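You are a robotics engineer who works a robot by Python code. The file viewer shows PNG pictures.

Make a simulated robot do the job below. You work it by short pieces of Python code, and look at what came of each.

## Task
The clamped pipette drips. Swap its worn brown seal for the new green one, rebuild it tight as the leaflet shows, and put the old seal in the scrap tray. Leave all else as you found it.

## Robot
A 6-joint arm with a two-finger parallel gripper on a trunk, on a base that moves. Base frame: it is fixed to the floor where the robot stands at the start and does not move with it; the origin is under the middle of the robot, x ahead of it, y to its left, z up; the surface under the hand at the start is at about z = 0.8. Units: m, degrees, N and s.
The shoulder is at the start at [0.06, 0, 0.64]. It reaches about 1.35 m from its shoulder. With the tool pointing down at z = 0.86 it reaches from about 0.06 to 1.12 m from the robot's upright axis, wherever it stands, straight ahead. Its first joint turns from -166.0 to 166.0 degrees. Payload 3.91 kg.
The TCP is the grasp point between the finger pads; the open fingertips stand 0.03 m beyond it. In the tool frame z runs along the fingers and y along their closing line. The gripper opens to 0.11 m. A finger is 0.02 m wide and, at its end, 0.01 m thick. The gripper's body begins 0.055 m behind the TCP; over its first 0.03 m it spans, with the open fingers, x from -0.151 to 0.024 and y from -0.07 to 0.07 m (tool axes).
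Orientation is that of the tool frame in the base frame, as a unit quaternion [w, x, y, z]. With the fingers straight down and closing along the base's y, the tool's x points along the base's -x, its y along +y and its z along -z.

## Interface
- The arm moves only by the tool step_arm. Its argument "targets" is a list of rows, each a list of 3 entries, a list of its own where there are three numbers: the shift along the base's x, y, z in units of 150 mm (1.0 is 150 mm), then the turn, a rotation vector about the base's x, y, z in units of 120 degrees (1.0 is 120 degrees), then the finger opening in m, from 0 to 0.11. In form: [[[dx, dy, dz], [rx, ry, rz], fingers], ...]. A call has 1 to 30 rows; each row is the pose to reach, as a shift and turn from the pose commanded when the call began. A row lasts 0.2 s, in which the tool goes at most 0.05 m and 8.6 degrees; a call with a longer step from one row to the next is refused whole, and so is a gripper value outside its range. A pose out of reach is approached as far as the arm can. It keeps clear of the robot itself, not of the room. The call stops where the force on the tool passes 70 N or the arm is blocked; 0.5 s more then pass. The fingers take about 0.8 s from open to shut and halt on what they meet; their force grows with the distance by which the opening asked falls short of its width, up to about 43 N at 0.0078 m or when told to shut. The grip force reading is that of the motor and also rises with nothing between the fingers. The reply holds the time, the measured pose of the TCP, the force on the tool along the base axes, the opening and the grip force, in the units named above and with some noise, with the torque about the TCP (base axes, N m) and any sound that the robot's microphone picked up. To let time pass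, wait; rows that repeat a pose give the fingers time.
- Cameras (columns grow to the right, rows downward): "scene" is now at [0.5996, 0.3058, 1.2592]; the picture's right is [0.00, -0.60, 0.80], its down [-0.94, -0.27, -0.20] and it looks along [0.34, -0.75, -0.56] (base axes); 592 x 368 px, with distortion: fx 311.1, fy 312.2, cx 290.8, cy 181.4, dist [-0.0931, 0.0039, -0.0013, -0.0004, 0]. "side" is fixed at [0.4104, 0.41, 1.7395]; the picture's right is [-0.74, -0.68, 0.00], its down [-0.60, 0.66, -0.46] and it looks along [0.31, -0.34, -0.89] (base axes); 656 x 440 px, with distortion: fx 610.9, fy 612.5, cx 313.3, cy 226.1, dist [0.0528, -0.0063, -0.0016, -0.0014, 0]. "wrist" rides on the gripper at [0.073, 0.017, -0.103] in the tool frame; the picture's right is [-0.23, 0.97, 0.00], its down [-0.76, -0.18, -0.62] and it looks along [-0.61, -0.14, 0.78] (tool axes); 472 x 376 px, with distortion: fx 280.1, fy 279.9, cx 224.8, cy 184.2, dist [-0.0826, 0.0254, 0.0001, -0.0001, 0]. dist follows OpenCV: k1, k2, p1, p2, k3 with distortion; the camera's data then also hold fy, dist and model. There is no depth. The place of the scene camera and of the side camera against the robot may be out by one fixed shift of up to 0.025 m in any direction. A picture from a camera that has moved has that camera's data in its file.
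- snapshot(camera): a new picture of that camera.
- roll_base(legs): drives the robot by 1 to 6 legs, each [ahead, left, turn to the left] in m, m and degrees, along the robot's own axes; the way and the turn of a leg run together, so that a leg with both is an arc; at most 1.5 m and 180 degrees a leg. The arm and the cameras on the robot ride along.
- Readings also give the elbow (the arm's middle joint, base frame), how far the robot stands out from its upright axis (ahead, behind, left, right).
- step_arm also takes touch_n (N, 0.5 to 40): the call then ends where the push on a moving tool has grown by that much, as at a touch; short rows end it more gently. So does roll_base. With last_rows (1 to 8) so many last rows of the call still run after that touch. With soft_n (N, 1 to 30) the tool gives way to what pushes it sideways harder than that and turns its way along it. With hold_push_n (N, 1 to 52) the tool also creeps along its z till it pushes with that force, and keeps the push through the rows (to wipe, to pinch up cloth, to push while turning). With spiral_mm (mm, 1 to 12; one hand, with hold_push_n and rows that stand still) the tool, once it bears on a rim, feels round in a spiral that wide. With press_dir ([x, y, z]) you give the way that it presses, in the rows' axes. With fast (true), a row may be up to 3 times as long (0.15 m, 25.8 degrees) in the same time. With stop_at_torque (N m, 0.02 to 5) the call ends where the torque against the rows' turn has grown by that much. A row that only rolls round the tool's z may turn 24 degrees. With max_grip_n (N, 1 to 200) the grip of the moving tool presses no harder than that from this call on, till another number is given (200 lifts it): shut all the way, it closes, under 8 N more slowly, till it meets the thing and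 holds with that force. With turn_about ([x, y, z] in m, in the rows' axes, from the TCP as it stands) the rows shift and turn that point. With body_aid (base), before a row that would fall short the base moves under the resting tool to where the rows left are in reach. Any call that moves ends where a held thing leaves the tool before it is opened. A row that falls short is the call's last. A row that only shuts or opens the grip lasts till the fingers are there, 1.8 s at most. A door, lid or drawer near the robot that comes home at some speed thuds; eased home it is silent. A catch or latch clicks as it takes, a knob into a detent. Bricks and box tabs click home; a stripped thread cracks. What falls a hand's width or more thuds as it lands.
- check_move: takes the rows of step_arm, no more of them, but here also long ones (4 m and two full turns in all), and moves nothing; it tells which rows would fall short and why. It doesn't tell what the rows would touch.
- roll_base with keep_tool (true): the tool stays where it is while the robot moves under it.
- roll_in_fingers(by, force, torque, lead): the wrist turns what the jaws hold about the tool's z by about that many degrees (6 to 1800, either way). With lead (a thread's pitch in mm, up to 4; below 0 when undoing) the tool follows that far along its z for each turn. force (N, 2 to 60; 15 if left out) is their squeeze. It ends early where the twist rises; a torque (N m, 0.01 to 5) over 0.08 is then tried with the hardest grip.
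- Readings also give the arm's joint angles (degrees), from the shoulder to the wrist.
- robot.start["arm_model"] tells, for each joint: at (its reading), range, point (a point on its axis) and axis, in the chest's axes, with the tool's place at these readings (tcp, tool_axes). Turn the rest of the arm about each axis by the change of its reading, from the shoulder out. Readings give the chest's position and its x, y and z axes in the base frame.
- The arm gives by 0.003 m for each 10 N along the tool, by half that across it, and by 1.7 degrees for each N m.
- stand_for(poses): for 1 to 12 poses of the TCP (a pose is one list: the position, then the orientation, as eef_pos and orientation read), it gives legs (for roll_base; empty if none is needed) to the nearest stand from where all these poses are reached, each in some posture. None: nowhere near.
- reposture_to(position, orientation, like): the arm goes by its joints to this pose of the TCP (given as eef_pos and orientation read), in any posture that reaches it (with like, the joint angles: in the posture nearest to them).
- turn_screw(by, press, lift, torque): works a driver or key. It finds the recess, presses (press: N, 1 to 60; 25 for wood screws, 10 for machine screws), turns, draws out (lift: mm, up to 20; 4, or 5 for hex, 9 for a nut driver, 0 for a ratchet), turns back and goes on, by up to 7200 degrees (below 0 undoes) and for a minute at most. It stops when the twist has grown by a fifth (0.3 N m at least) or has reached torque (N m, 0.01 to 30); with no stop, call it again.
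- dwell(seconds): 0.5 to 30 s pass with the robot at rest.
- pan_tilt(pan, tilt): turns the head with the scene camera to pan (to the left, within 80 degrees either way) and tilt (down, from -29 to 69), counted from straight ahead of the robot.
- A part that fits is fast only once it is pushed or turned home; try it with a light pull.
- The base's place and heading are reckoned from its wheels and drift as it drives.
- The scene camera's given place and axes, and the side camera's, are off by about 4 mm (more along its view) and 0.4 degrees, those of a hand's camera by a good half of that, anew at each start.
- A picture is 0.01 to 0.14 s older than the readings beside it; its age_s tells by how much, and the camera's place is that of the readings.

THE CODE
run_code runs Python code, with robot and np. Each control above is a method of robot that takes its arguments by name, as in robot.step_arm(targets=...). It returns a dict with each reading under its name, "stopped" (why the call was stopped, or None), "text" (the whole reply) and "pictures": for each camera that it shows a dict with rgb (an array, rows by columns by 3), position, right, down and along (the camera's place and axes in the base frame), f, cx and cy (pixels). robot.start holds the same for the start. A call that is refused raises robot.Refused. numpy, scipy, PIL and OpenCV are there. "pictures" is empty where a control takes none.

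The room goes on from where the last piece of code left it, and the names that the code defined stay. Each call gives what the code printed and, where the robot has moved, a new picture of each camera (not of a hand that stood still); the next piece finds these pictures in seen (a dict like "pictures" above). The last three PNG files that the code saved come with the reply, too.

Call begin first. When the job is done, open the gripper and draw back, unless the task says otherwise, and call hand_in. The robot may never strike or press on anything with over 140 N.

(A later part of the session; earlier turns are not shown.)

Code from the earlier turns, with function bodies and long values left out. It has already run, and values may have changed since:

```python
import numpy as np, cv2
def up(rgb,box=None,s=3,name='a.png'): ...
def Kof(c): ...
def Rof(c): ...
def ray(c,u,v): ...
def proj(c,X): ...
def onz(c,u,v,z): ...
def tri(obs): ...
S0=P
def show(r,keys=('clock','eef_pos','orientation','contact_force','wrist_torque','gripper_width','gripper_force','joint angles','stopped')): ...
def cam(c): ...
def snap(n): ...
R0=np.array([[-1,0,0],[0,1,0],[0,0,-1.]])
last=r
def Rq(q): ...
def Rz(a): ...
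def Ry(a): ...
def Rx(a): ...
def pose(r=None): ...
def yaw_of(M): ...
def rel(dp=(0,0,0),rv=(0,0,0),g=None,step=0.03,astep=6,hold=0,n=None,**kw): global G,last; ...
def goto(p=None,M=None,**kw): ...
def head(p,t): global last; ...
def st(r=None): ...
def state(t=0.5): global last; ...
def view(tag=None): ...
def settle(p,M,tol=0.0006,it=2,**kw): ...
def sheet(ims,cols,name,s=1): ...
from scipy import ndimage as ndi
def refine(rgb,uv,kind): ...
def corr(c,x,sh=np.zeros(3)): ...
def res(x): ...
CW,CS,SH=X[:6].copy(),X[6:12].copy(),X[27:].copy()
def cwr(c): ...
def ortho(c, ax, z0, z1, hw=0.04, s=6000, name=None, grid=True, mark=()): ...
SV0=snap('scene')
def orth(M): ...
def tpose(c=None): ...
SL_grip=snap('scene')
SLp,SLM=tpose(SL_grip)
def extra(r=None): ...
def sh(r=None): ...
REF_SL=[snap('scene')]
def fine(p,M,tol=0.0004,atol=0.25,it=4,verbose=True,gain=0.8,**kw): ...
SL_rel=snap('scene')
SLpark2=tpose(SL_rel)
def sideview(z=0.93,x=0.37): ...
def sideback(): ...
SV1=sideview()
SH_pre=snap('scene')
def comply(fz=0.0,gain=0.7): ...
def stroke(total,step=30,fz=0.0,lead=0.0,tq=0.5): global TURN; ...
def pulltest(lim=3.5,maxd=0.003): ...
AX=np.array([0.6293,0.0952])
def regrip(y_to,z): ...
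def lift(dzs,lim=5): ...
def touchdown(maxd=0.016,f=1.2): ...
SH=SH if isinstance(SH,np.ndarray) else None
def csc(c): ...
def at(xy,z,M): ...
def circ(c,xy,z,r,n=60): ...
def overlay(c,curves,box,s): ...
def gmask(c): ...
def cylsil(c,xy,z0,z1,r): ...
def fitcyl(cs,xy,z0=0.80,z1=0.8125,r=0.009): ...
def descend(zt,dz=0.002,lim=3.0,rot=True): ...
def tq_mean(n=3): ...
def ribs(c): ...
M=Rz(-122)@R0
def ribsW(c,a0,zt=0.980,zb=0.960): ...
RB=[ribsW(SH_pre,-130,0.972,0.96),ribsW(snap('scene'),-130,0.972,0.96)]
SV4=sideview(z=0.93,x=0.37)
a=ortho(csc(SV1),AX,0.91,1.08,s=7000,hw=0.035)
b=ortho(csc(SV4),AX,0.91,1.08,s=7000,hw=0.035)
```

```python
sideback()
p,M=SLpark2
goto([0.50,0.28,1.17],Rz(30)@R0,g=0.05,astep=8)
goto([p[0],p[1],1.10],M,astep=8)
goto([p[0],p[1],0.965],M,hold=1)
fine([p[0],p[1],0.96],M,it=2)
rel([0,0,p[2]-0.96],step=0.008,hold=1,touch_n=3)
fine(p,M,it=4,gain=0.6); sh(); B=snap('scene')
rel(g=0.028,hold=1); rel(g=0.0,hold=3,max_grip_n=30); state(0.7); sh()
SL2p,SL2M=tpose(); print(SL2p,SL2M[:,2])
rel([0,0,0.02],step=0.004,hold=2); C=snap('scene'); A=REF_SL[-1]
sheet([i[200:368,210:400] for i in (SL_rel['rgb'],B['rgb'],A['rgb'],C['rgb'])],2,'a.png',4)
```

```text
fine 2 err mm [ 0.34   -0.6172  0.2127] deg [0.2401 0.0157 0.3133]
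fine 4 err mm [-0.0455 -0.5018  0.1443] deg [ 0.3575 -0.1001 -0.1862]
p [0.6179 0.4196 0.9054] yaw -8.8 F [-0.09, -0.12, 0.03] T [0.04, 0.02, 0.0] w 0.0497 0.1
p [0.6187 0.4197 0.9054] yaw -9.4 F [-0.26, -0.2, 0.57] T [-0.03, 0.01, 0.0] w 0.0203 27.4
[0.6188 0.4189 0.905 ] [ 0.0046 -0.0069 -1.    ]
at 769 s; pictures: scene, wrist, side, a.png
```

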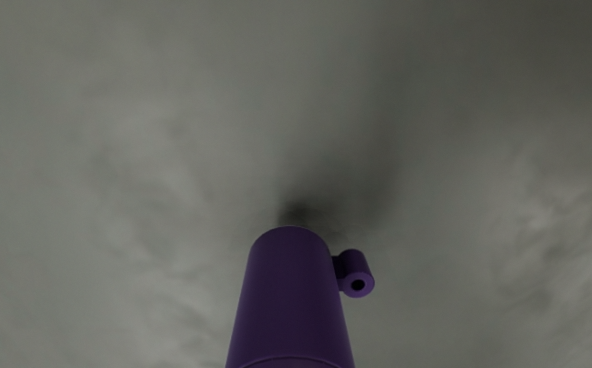

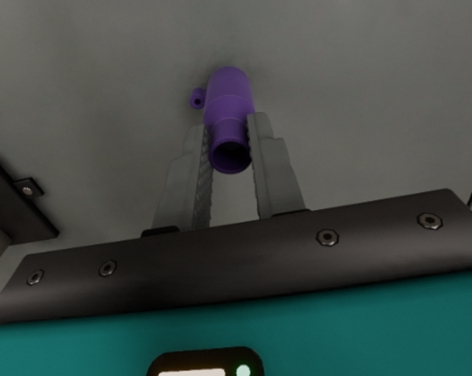

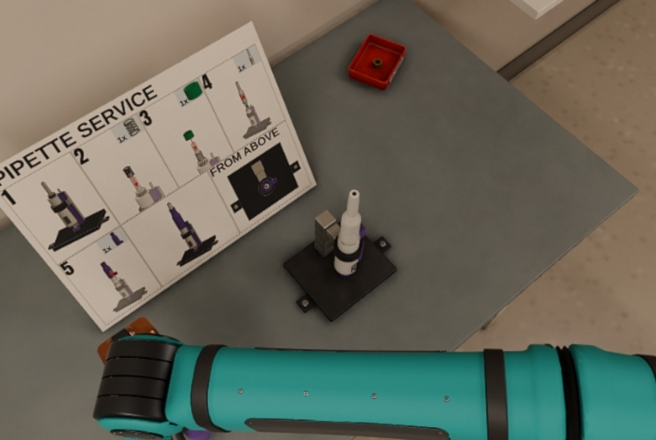

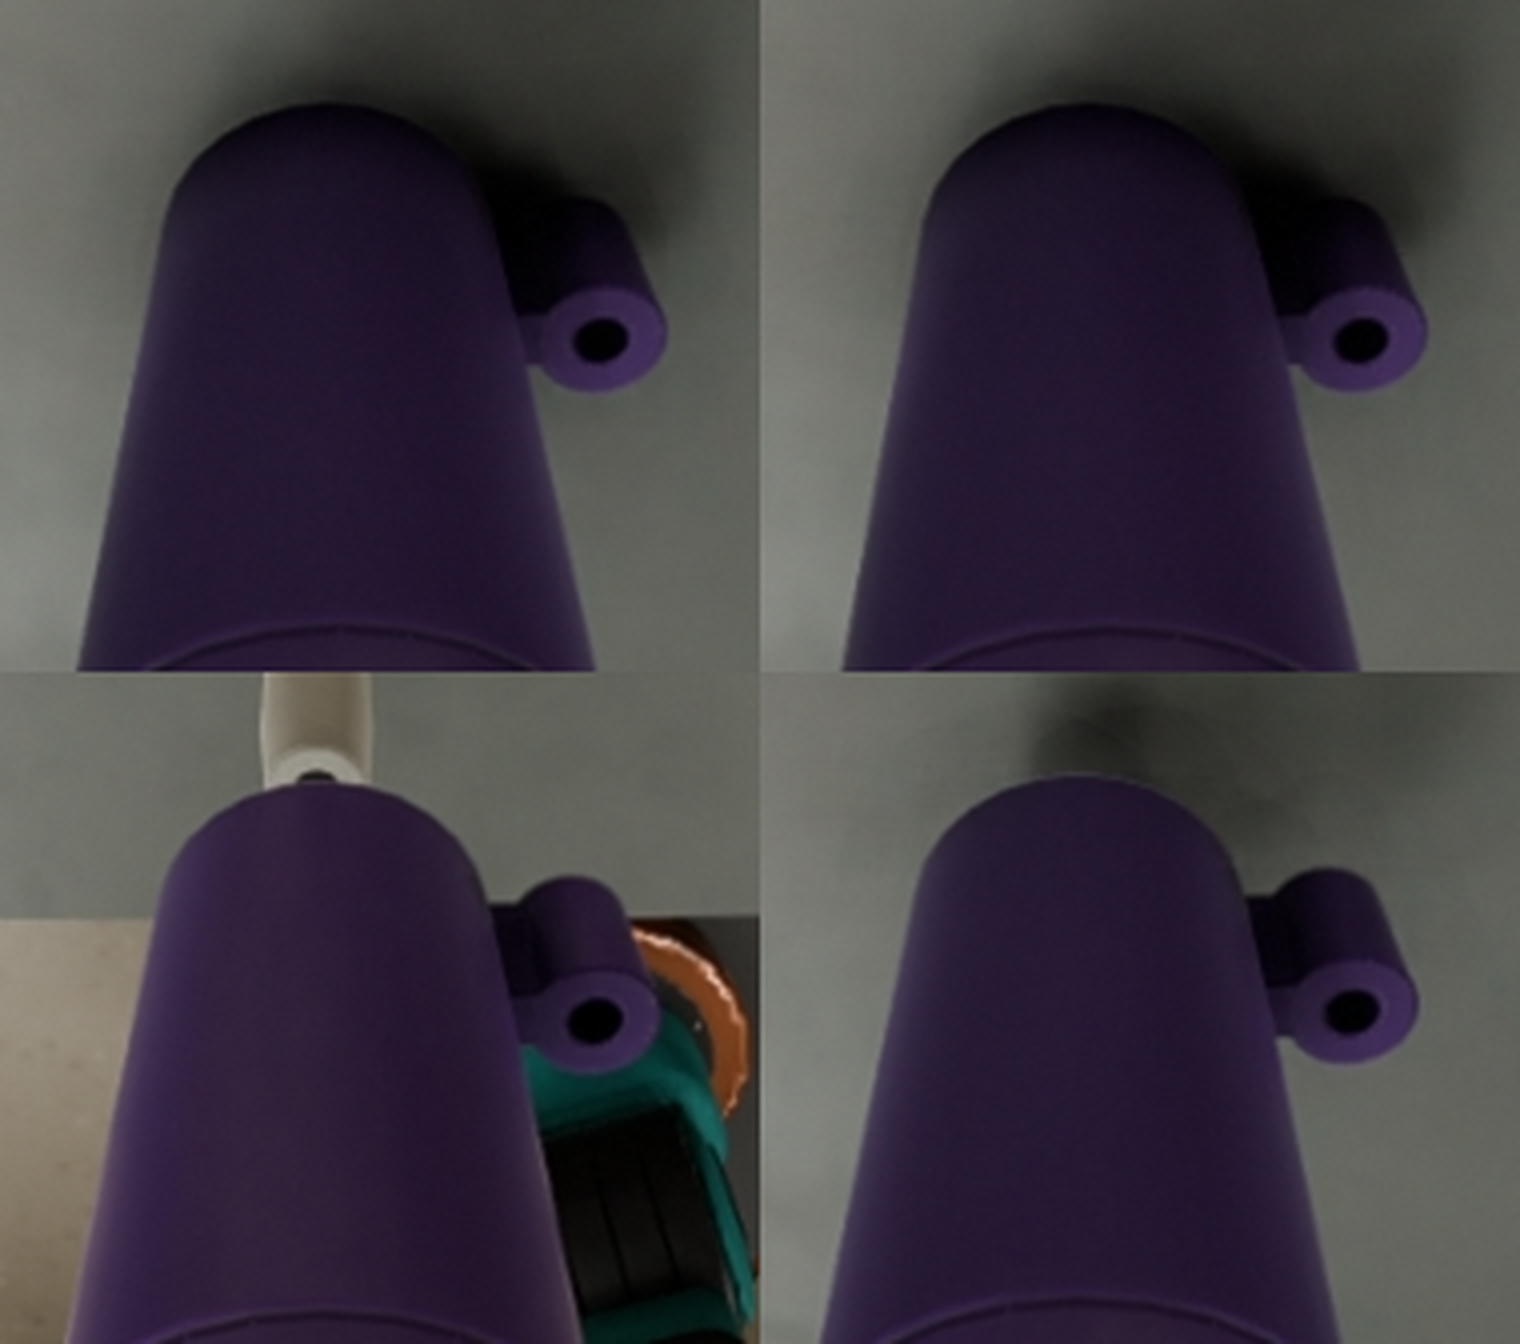

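```python
rel([0,0,0.28],step=0.03)
TL=np.array([0.6285,0.0961])
goto([TL[0],TL[1],1.205],SLM,step=0.025,hold=1)
fine([TL[0],TL[1],1.185],SLM,it=3,gain=0.7); A=snap('scene')
rel([0,0,-0.06],step=0.004,hold=2,touch_n=2.5); sh()
if not last['stopped']:
    fine([TL[0],TL[1],1.11],SLM,it=3,gain=0.7,touch_n=2.5); state()
    ok=descend(1.092,0.003,2.0); print(ok)
B=snap('scene')
sheet([i[130:368,210:400] for i in (A['rgb'],B['rgb'],REF_SL[2]['rgb'])],3,'a.png',3)
```

```text
fine 3 err mm [-0.1416 -0.0523  0.256 ] deg [ 0.3525 -0.098  -0.1318]
p [0.6284 0.0964 1.1272] yaw -8.9 F [-0.01, -0.22, -0.37] T [-0.03, -0.03, 0.01] w 0.0203 27.3
fine 3 err mm [-0.1326 -0.0489 -0.0724] deg [-0.1032 -0.1388 -0.1333]
[0.6294 0.0961 1.1071] z [-0.002  -0.0052] F [-0.08, -0.53, 0.07] T [0.02, -0.03, -0.02] 0.0203
[0.6293 0.0956 1.1049] z [-0.002  -0.0052] F [0.32, 0.0, -0.18] T [0.02, 0.0, 0.0] 0.0203
[0.6293 0.0951 1.1015] z [-0.0022 -0.0052] F [-0.05, -0.09, -0.39] T [0.0, -0.01, -0.02] 0.0203
[0.6293 0.0953 1.0983] z [-0.0024 -0.0051] F [0.06, 0.02, -0.43] T [0.0, 0.01, -0.02] 0.0203
[0.6293 0.0956 1.095 ] z [-0.0024 -0.0052] F [-0.17, 0.01, -0.25] T [-0.01, -0.02, 0.01] 0.0203
[0.6293 0.0958 1.0924] z [-0.0022 -0.0052] F [0.22, -0.12, -0.11] T [0.02, -0.01, -0.02] 0.0203
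[0.6284 0.0962 1.0912] z [-0.002  -0.0051] F [-0.17, -0.14, -0.49] T [-0.01, -0.02, 0.0] 0.0203
True
at 797 s; pictures: scene, wrist, side, a.png
```

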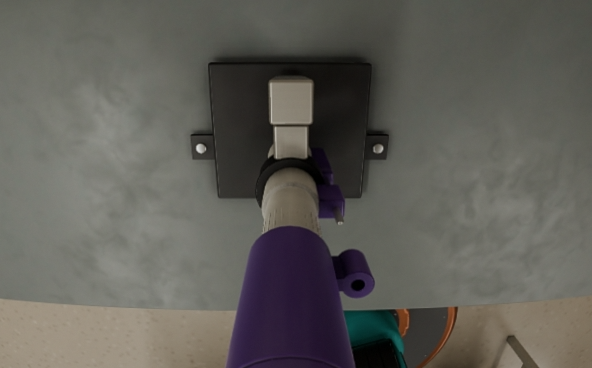

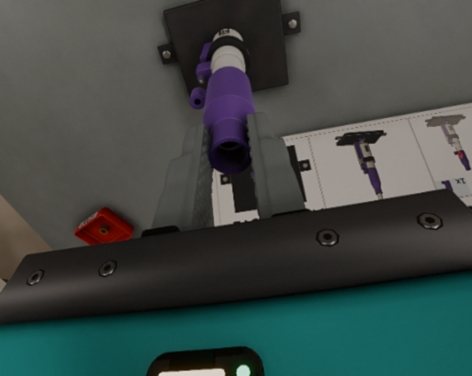

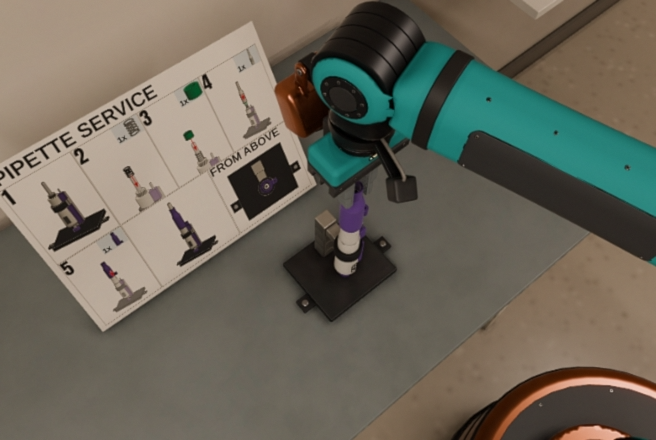

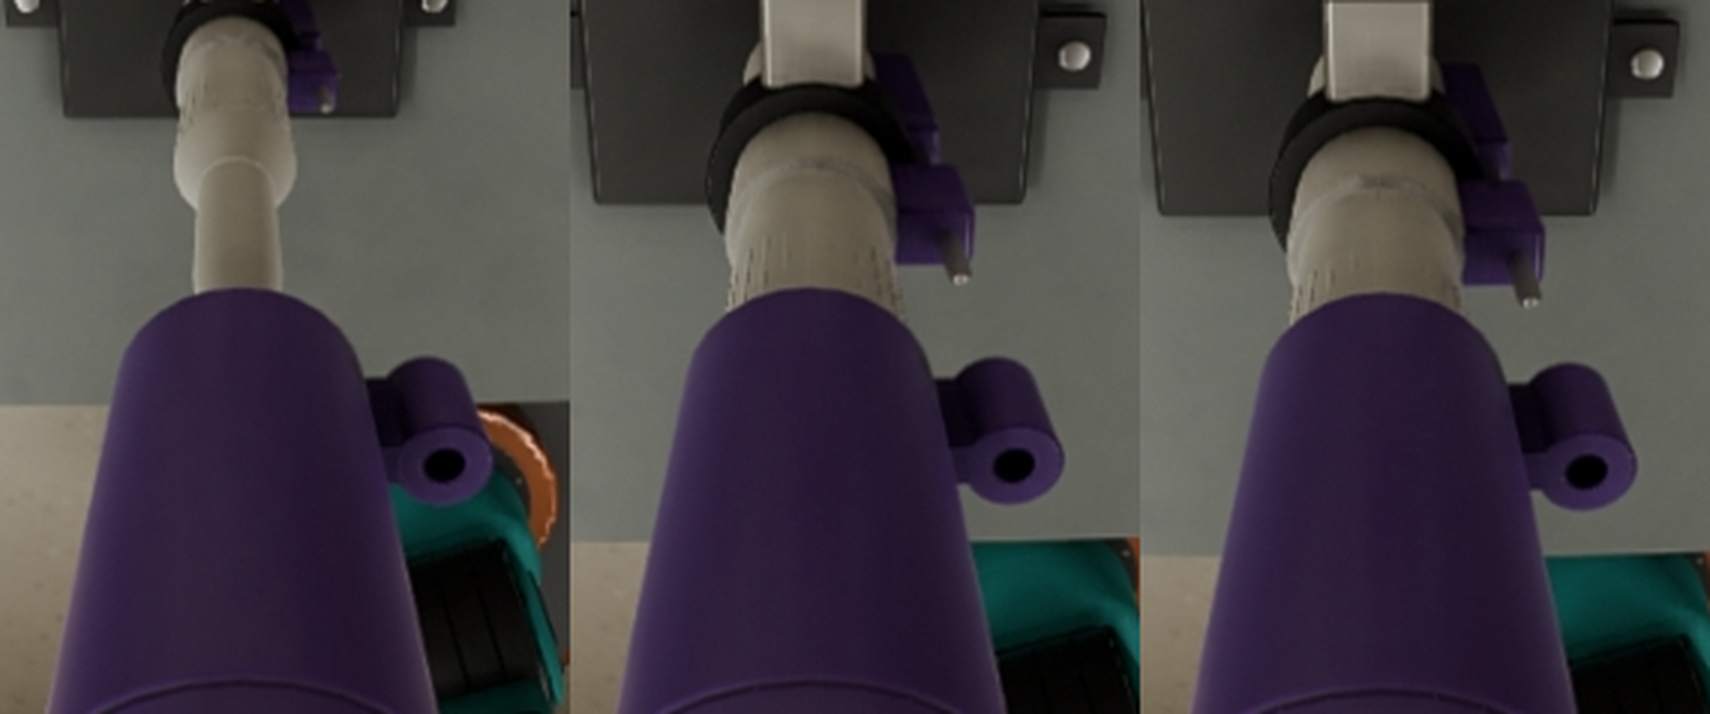

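```python
rel([0,0,-0.026],step=0.003,hold=2,touch_n=2.5); sh()
fine([TL[0],TL[1],1.0635],SLM,it=4,gain=0.6,touch_n=2.5); state(); A=snap('scene')
ok=descend(1.0445,0.0015,3.0); print(ok)
B=snap('scene')
sheet([i[160:330,230:400] for i in (A['rgb'],B['rgb'],SL_grip['rgb'])],3,'a.png',3.5)
```

```text
p [0.6289 0.0958 1.0651] yaw -8.9 F [-0.03, 0.46, 0.05] T [-0.04, -0.02, -0.02] w 0.0203 27.4
fine 4 err mm [-0.5981  0.287   0.3136] deg [ 0.0519  0.1647 -0.1354]
[0.629  0.0962 1.062 ] z [ 0.002  -0.0088] F [-0.72, -0.52, 0.19] T [-0.05, 0.04, -0.01] 0.0203
[0.6289 0.0957 1.0599] z [ 0.0034 -0.0078] F [-0.08, 0.17, -0.42] T [0.02, -0.01, 0.02] 0.0203
[0.629  0.0962 1.0586] z [ 0.0026 -0.0083] F [-0.49, -0.22, -0.11] T [0.01, 0.02, -0.02] 0.0203
[0.6289 0.0964 1.0575] z [ 0.0016 -0.0099] F [-0.27, -0.53, 0.04] T [-0.02, 0.03, -0.02] 0.0203
[0.6287 0.0962 1.0562] z [-0.0002 -0.0106] F [-0.85, -0.66, 0.54] T [-0.09, 0.13, -0.03] 0.0203
[0.6288 0.0963 1.054 ] z [-0.0017 -0.0115] F [-0.24, 0.3, -0.15] T [-0.05, 0.0, 0.01] 0.0203
[0.6288 0.0958 1.0527] z [-0.0011 -0.0108] F [-0.24, -0.2, -0.43] T [-0.01, 0.03, 0.03] 0.0203
[0.6281 0.0957 1.0506] z [-0.0013 -0.0107] F [0.17, -0.13, -0.04] T [0.0, 0.02, 0.0] 0.0203
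[0.628  0.0962 1.0493] z [-0.0014 -0.0108] F [-0.37, 0.2, 0.2] T [-0.01, 0.0, -0.01] 0.0203
[0.628  0.0957 1.048 ] z [-0.0009 -0.0107] F [0.03, 0.04, -0.39] T [0.01, 0.01, 0.03] 0.0203
[0.628  0.0962 1.0467] z [-0.0011 -0.0111] F [-0.06, 0.11, -0.14] T [-0.04, 0.01, -0.03] 0.0203
[0.6281 0.0954 1.0465] z [ 0.0018 -0.0093] F [0.58, -1.21, 1.9] T [0.02, -0.04, 0.0] 0.0203
  >> ['heard: snap']
[0.6282 0.0954 1.0466] z [ 0.0015 -0.0092] F [0.9, -2.13, 5.79] T [0.03, -0.04, 0.02] 0.0203
False
at 818 s; pictures: scene, wrist, side, a.png
```

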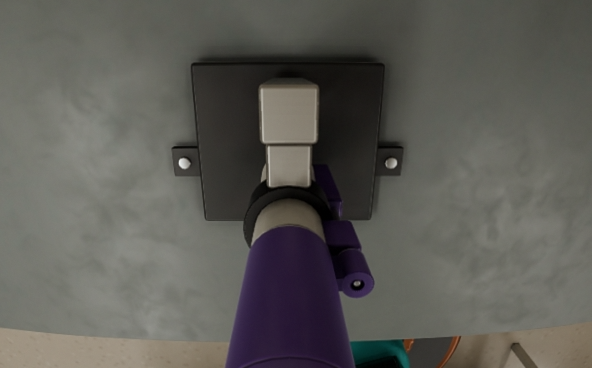

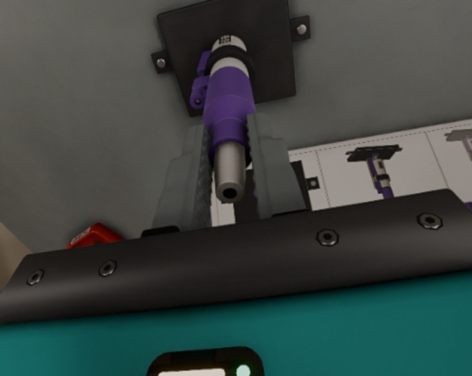

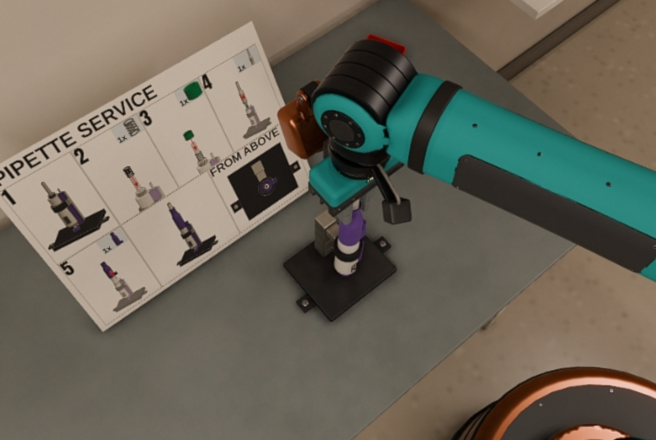

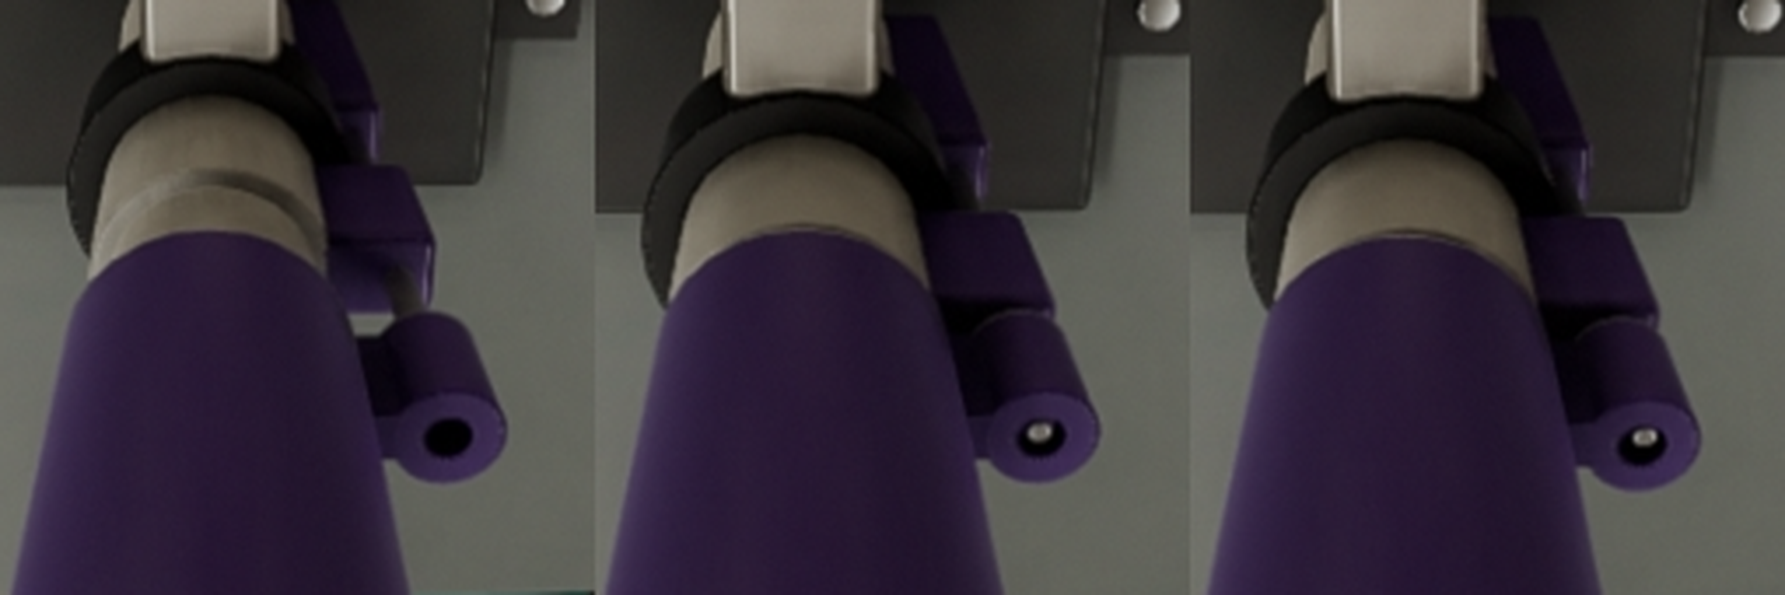

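```python
z0=tpose()[0][2]
for i in range(12):
    d=comply(); d[2]=0.0003
    rel(d,hold=3); z=tpose()[0][2]; print('dz %.4f'%(z-z0),last['mean force']); extra()
    if last['mean force'][2]<-1.2 or z-z0>0.001: break
print('press')
for i in range(12):
    d=comply(); d[2]=-0.0006
    rel(d,hold=3); z=tpose()[0][2]; print('dz %.4f'%(z-z0),last['mean force']); extra()
    if last['mean force'][2]>9: break
```

```text
dz 0.0000 [-0.35, -1.72, 5.74]
dz 0.0002 [-2.31, -0.06, 6.08]
dz 0.0002 [-0.89, -0.97, 5.7]
dz 0.0002 [-0.77, -1.21, 5.72]
dz 0.0004 [-0.12, -1.3, 3.94]
dz 0.0004 [0.34, -1.36, 3.37]
dz 0.0003 [0.33, 0.8, 2.76]
dz 0.0004 [2.8, -1.03, 3.02]
dz 0.0003 [1.58, 0.22, 1.01]
dz 0.0003 [1.29, 1.2, 0.62]
dz 0.0003 [1.02, 0.73, 0.5]
dz 0.0003 [0.79, 1.02, 0.57]
press
dz 0.0004 [-3.29, 1.97, 0.18]
dz 0.0003 [-1.96, -0.23, 2.55]
dz 0.0003 [-0.07, 0.29, 5.14]
dz 0.0003 [0.45, 1.03, 5.6]
dz 0.0003 [0.45, -0.52, 6.93]
dz 0.0003 [-0.36, -0.94, 8.13]
dz 0.0004 [0.27, -1.1, 10.37]
at 835 s; pictures: scene, wrist, side
```

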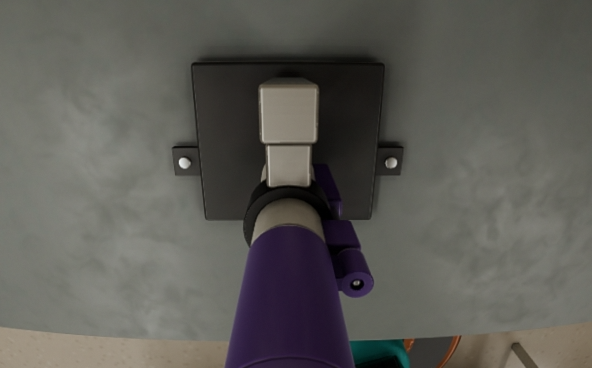

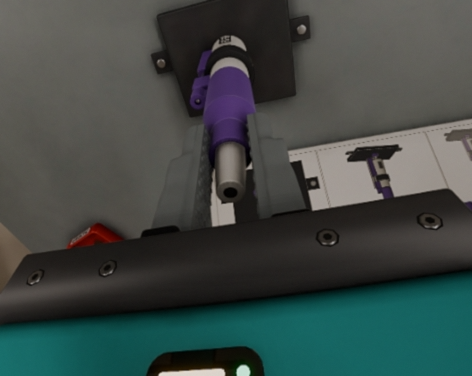

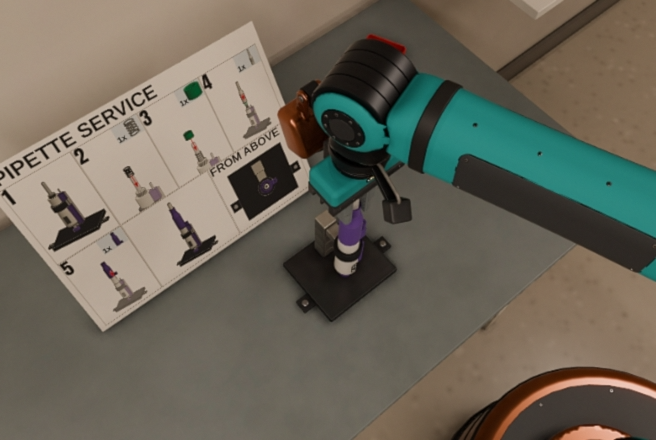

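```python
z0=tpose()[0][2]
for i in range(24):
    d=comply(gain=0.3); d[2]=0.0007 if last['mean force'][2]>3 else 0.0003
    rel(d,hold=3); z=tpose()[0][2]; print('dz %.4f'%(z-z0),last['mean force']); extra()
    if last['mean force'][2]<-1.0 or z-z0>0.0008: break
print('press')
for i in range(16):
    d=comply(gain=0.3); d[2]=-0.0006
    rel(d,hold=3); z=tpose()[0][2]; print('dz %.4f'%(z-z0),last['mean force']); extra()
    if last['mean force'][2]>8: break
```

```text
dz -0.0001 [-0.6, -1.35, 8.53]
dz -0.0001 [-0.09, 0.51, 5.86]
dz -0.0001 [0.3, 1.6, 5.45]
dz -0.0001 [0.38, 1.77, 3.3]
dz -0.0001 [-0.64, -0.64, 0.75]
dz -0.0001 [-0.13, -1.86, 1.16]
dz -0.0000 [1.68, -2.31, -1.26]
press
dz -0.0001 [0.9, -2.05, 0.26]
dz -0.0001 [0.16, -2.16, 2.76]
dz -0.0001 [0.02, -2.57, 2.74]
dz -0.0001 [0.33, -0.04, 5.42]
dz -0.0001 [-3.17, -1.25, 5.64]
dz -0.0001 [-0.05, 0.31, 8.09]
at 847 s; pictures: scene, wrist, side
```

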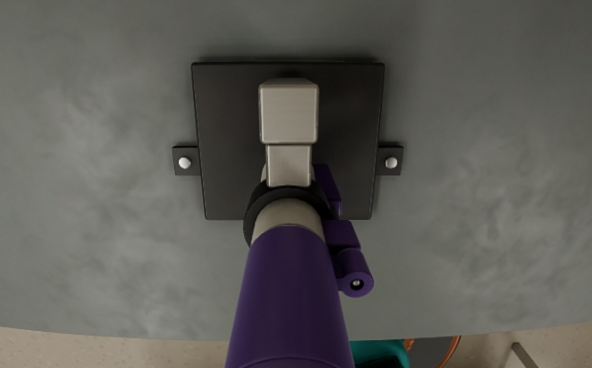

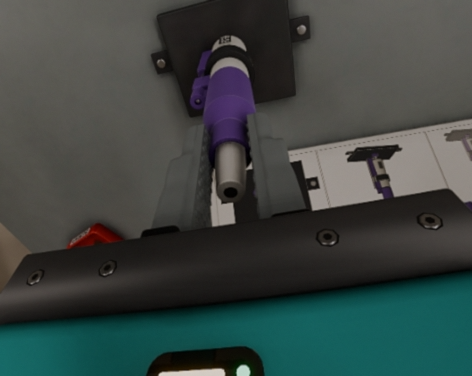

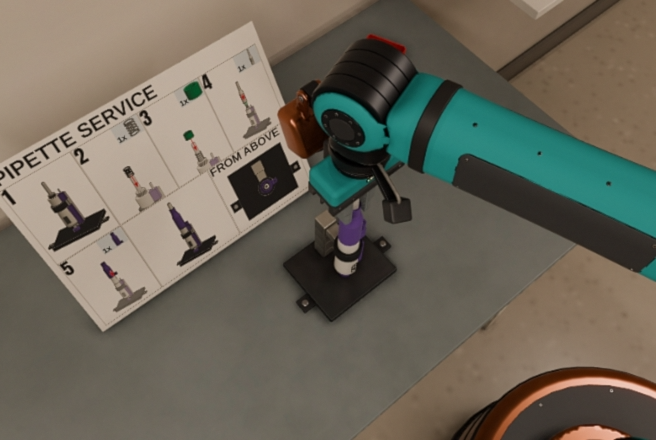

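```python
rel([0,0,0.001],hold=2); sh()
for g in (0.026,0.05): rel(g=g,hold=2); sh()
rel([0,0,0.07],step=0.008); sh(); rel([0,0,0.055])
SV5=sideview(z=0.93,x=0.37); extra()
a=ortho(csc(SV0),AX,0.90,1.08,s=6500,hw=0.04); b=ortho(csc(SV5),AX,0.90,1.08,s=6500,hw=0.04)
sheet([a,b],2,'a.png')
```

```text
p [0.6281 0.0943 1.0472] yaw -9.1 F [-0.62, -0.99, 6.06] T [0.08, -0.03, -0.02] w 0.0203 27.4
p [0.6282 0.095  1.047 ] yaw -9.1 F [0.13, -0.52, 0.12] T [0.04, -0.01, -0.01] w 0.0257 0.0
p [0.6281 0.0944 1.0468] yaw -9.1 F [0.01, -0.07, -0.07] T [0.03, -0.04, -0.01] w 0.0507 0.1
p [0.6271 0.0945 1.1146] yaw -9.1 F [-0.3, -0.2, -0.4] T [0.0, 0.01, -0.01] w 0.0507 0.1
at 863 s; pictures: scene, wrist, side, a.png
```

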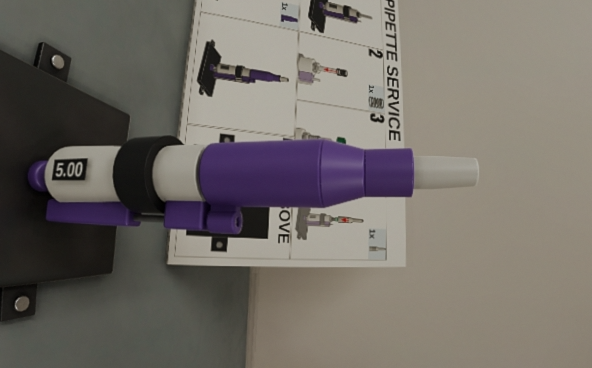

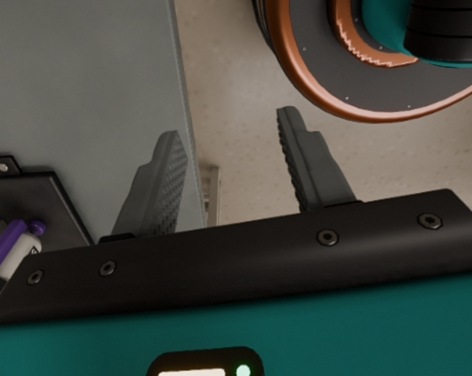

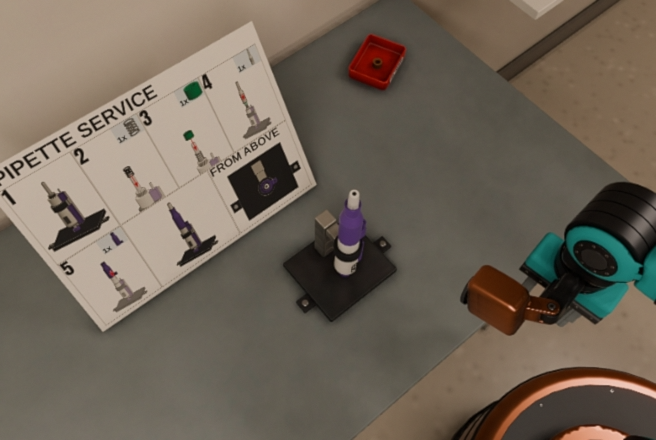

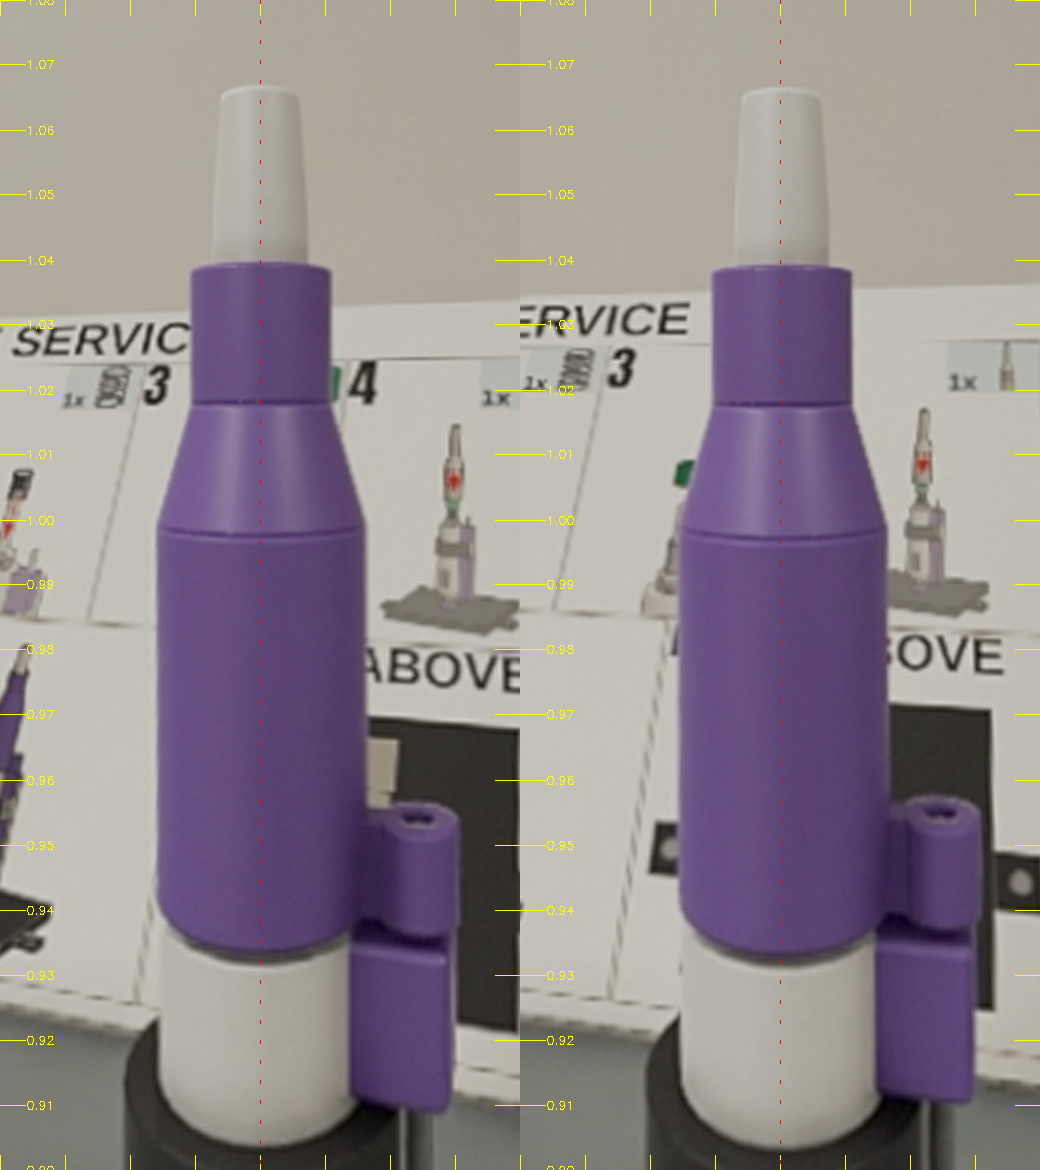

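```python
sideback()
goto([0.42,0.20,1.19],Rz(45)@R0,astep=8,g=0.11)
goto([0.4514,0.3865,1.1896],R0,astep=8,hold=2)
head(-53.2,-19.8); state(1.0); st()
E=snap('side'); Es=snap('scene')
sheet([S0['side']['rgb'],E['rgb'],(np.abs(E['rgb'].astype(int)-S0['side']['rgb'])*3).clip(0,255).astype(np.uint8),Es['rgb']],2,'a.png',1.3)
```

```text
t 873.7 p [0.4519 0.3879 1.1923] yaw 0.1 z [-0.004 -0.006 -1.   ] F [0.29, 0.1, 0.31] T [-0.01, 0.02, 0.0] w 0.1098 gf 0.0 J [-44.8, -2.0, 0.0, 79.3, 0.0, 102.8, 44.7] {}
at 874 s; pictures: scene, wrist, side, a.png
```

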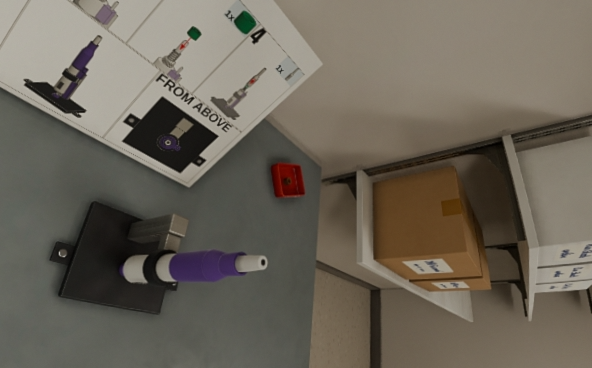

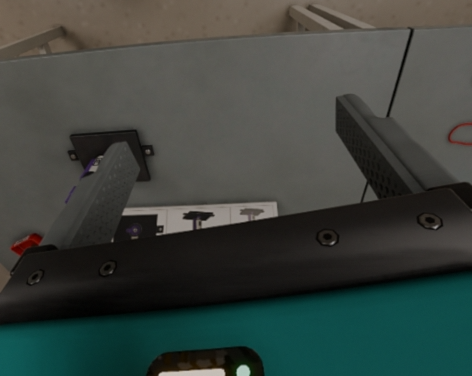

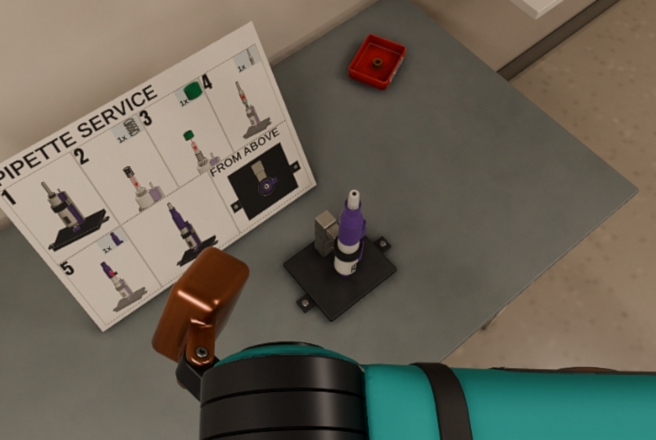

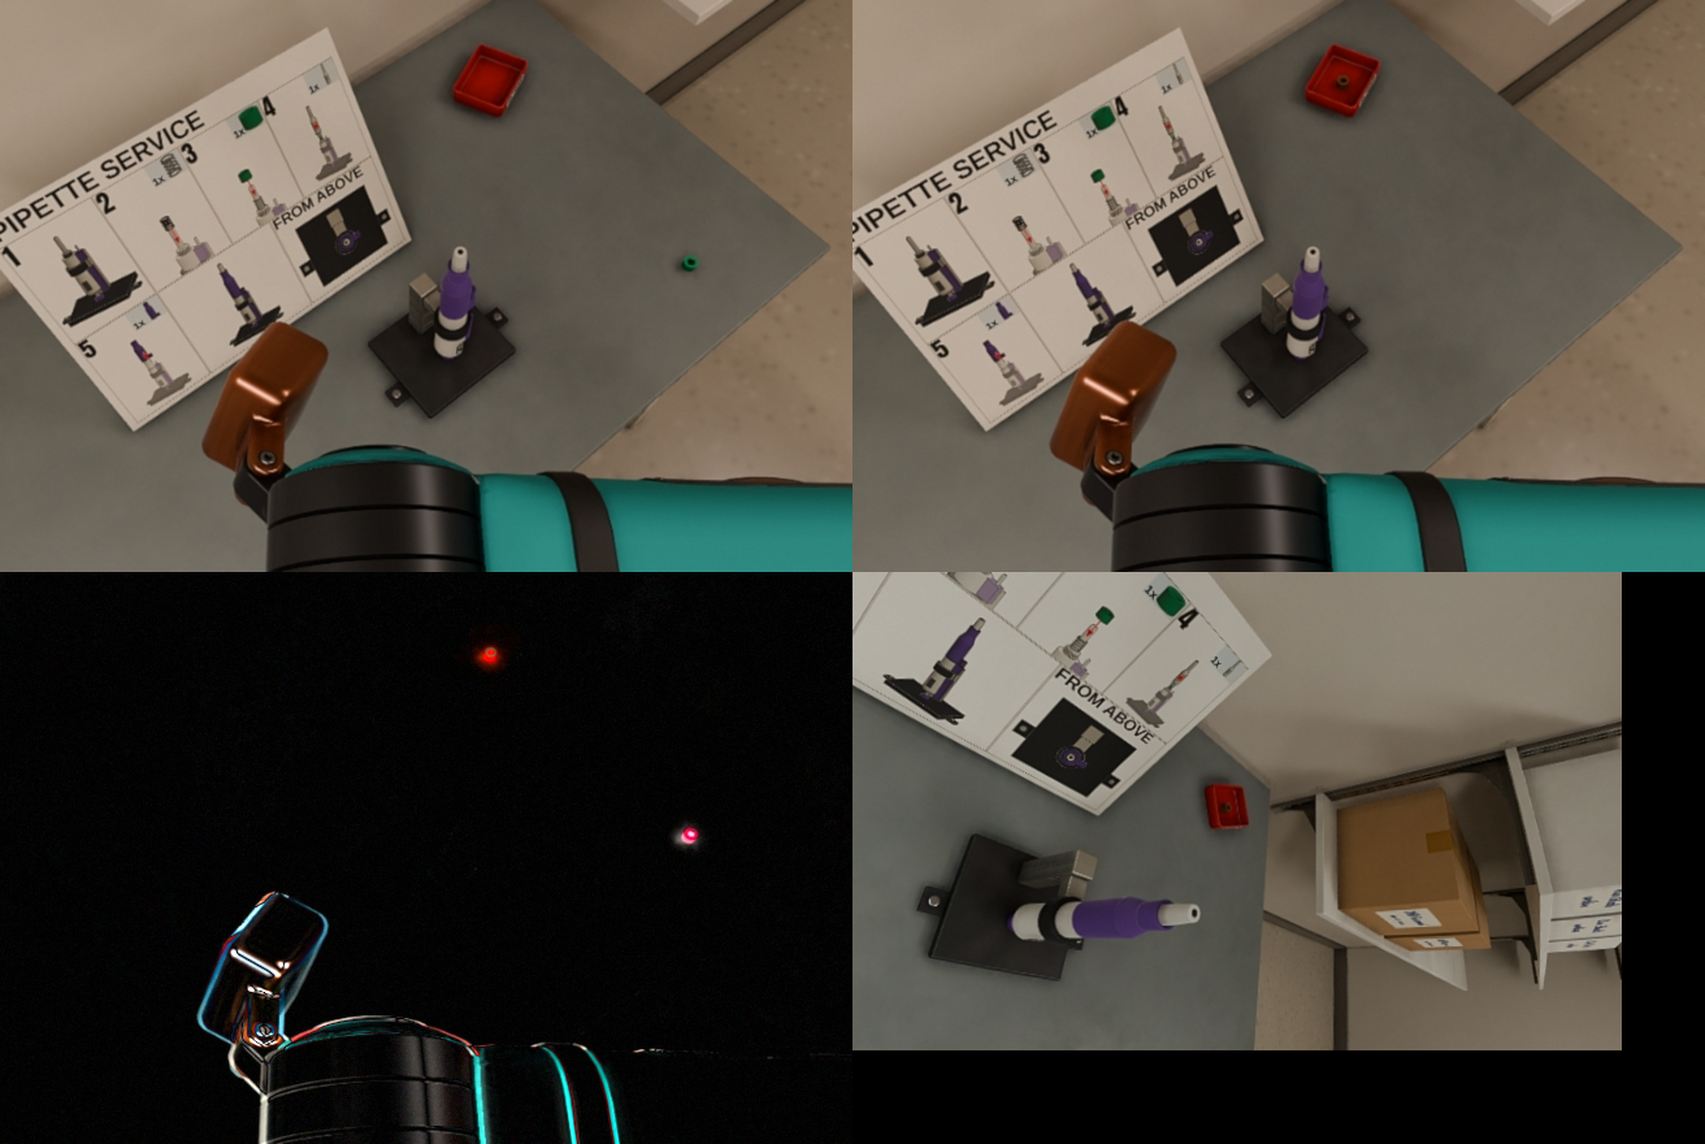

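Request:
hand_in()

```text
Handed in.
```

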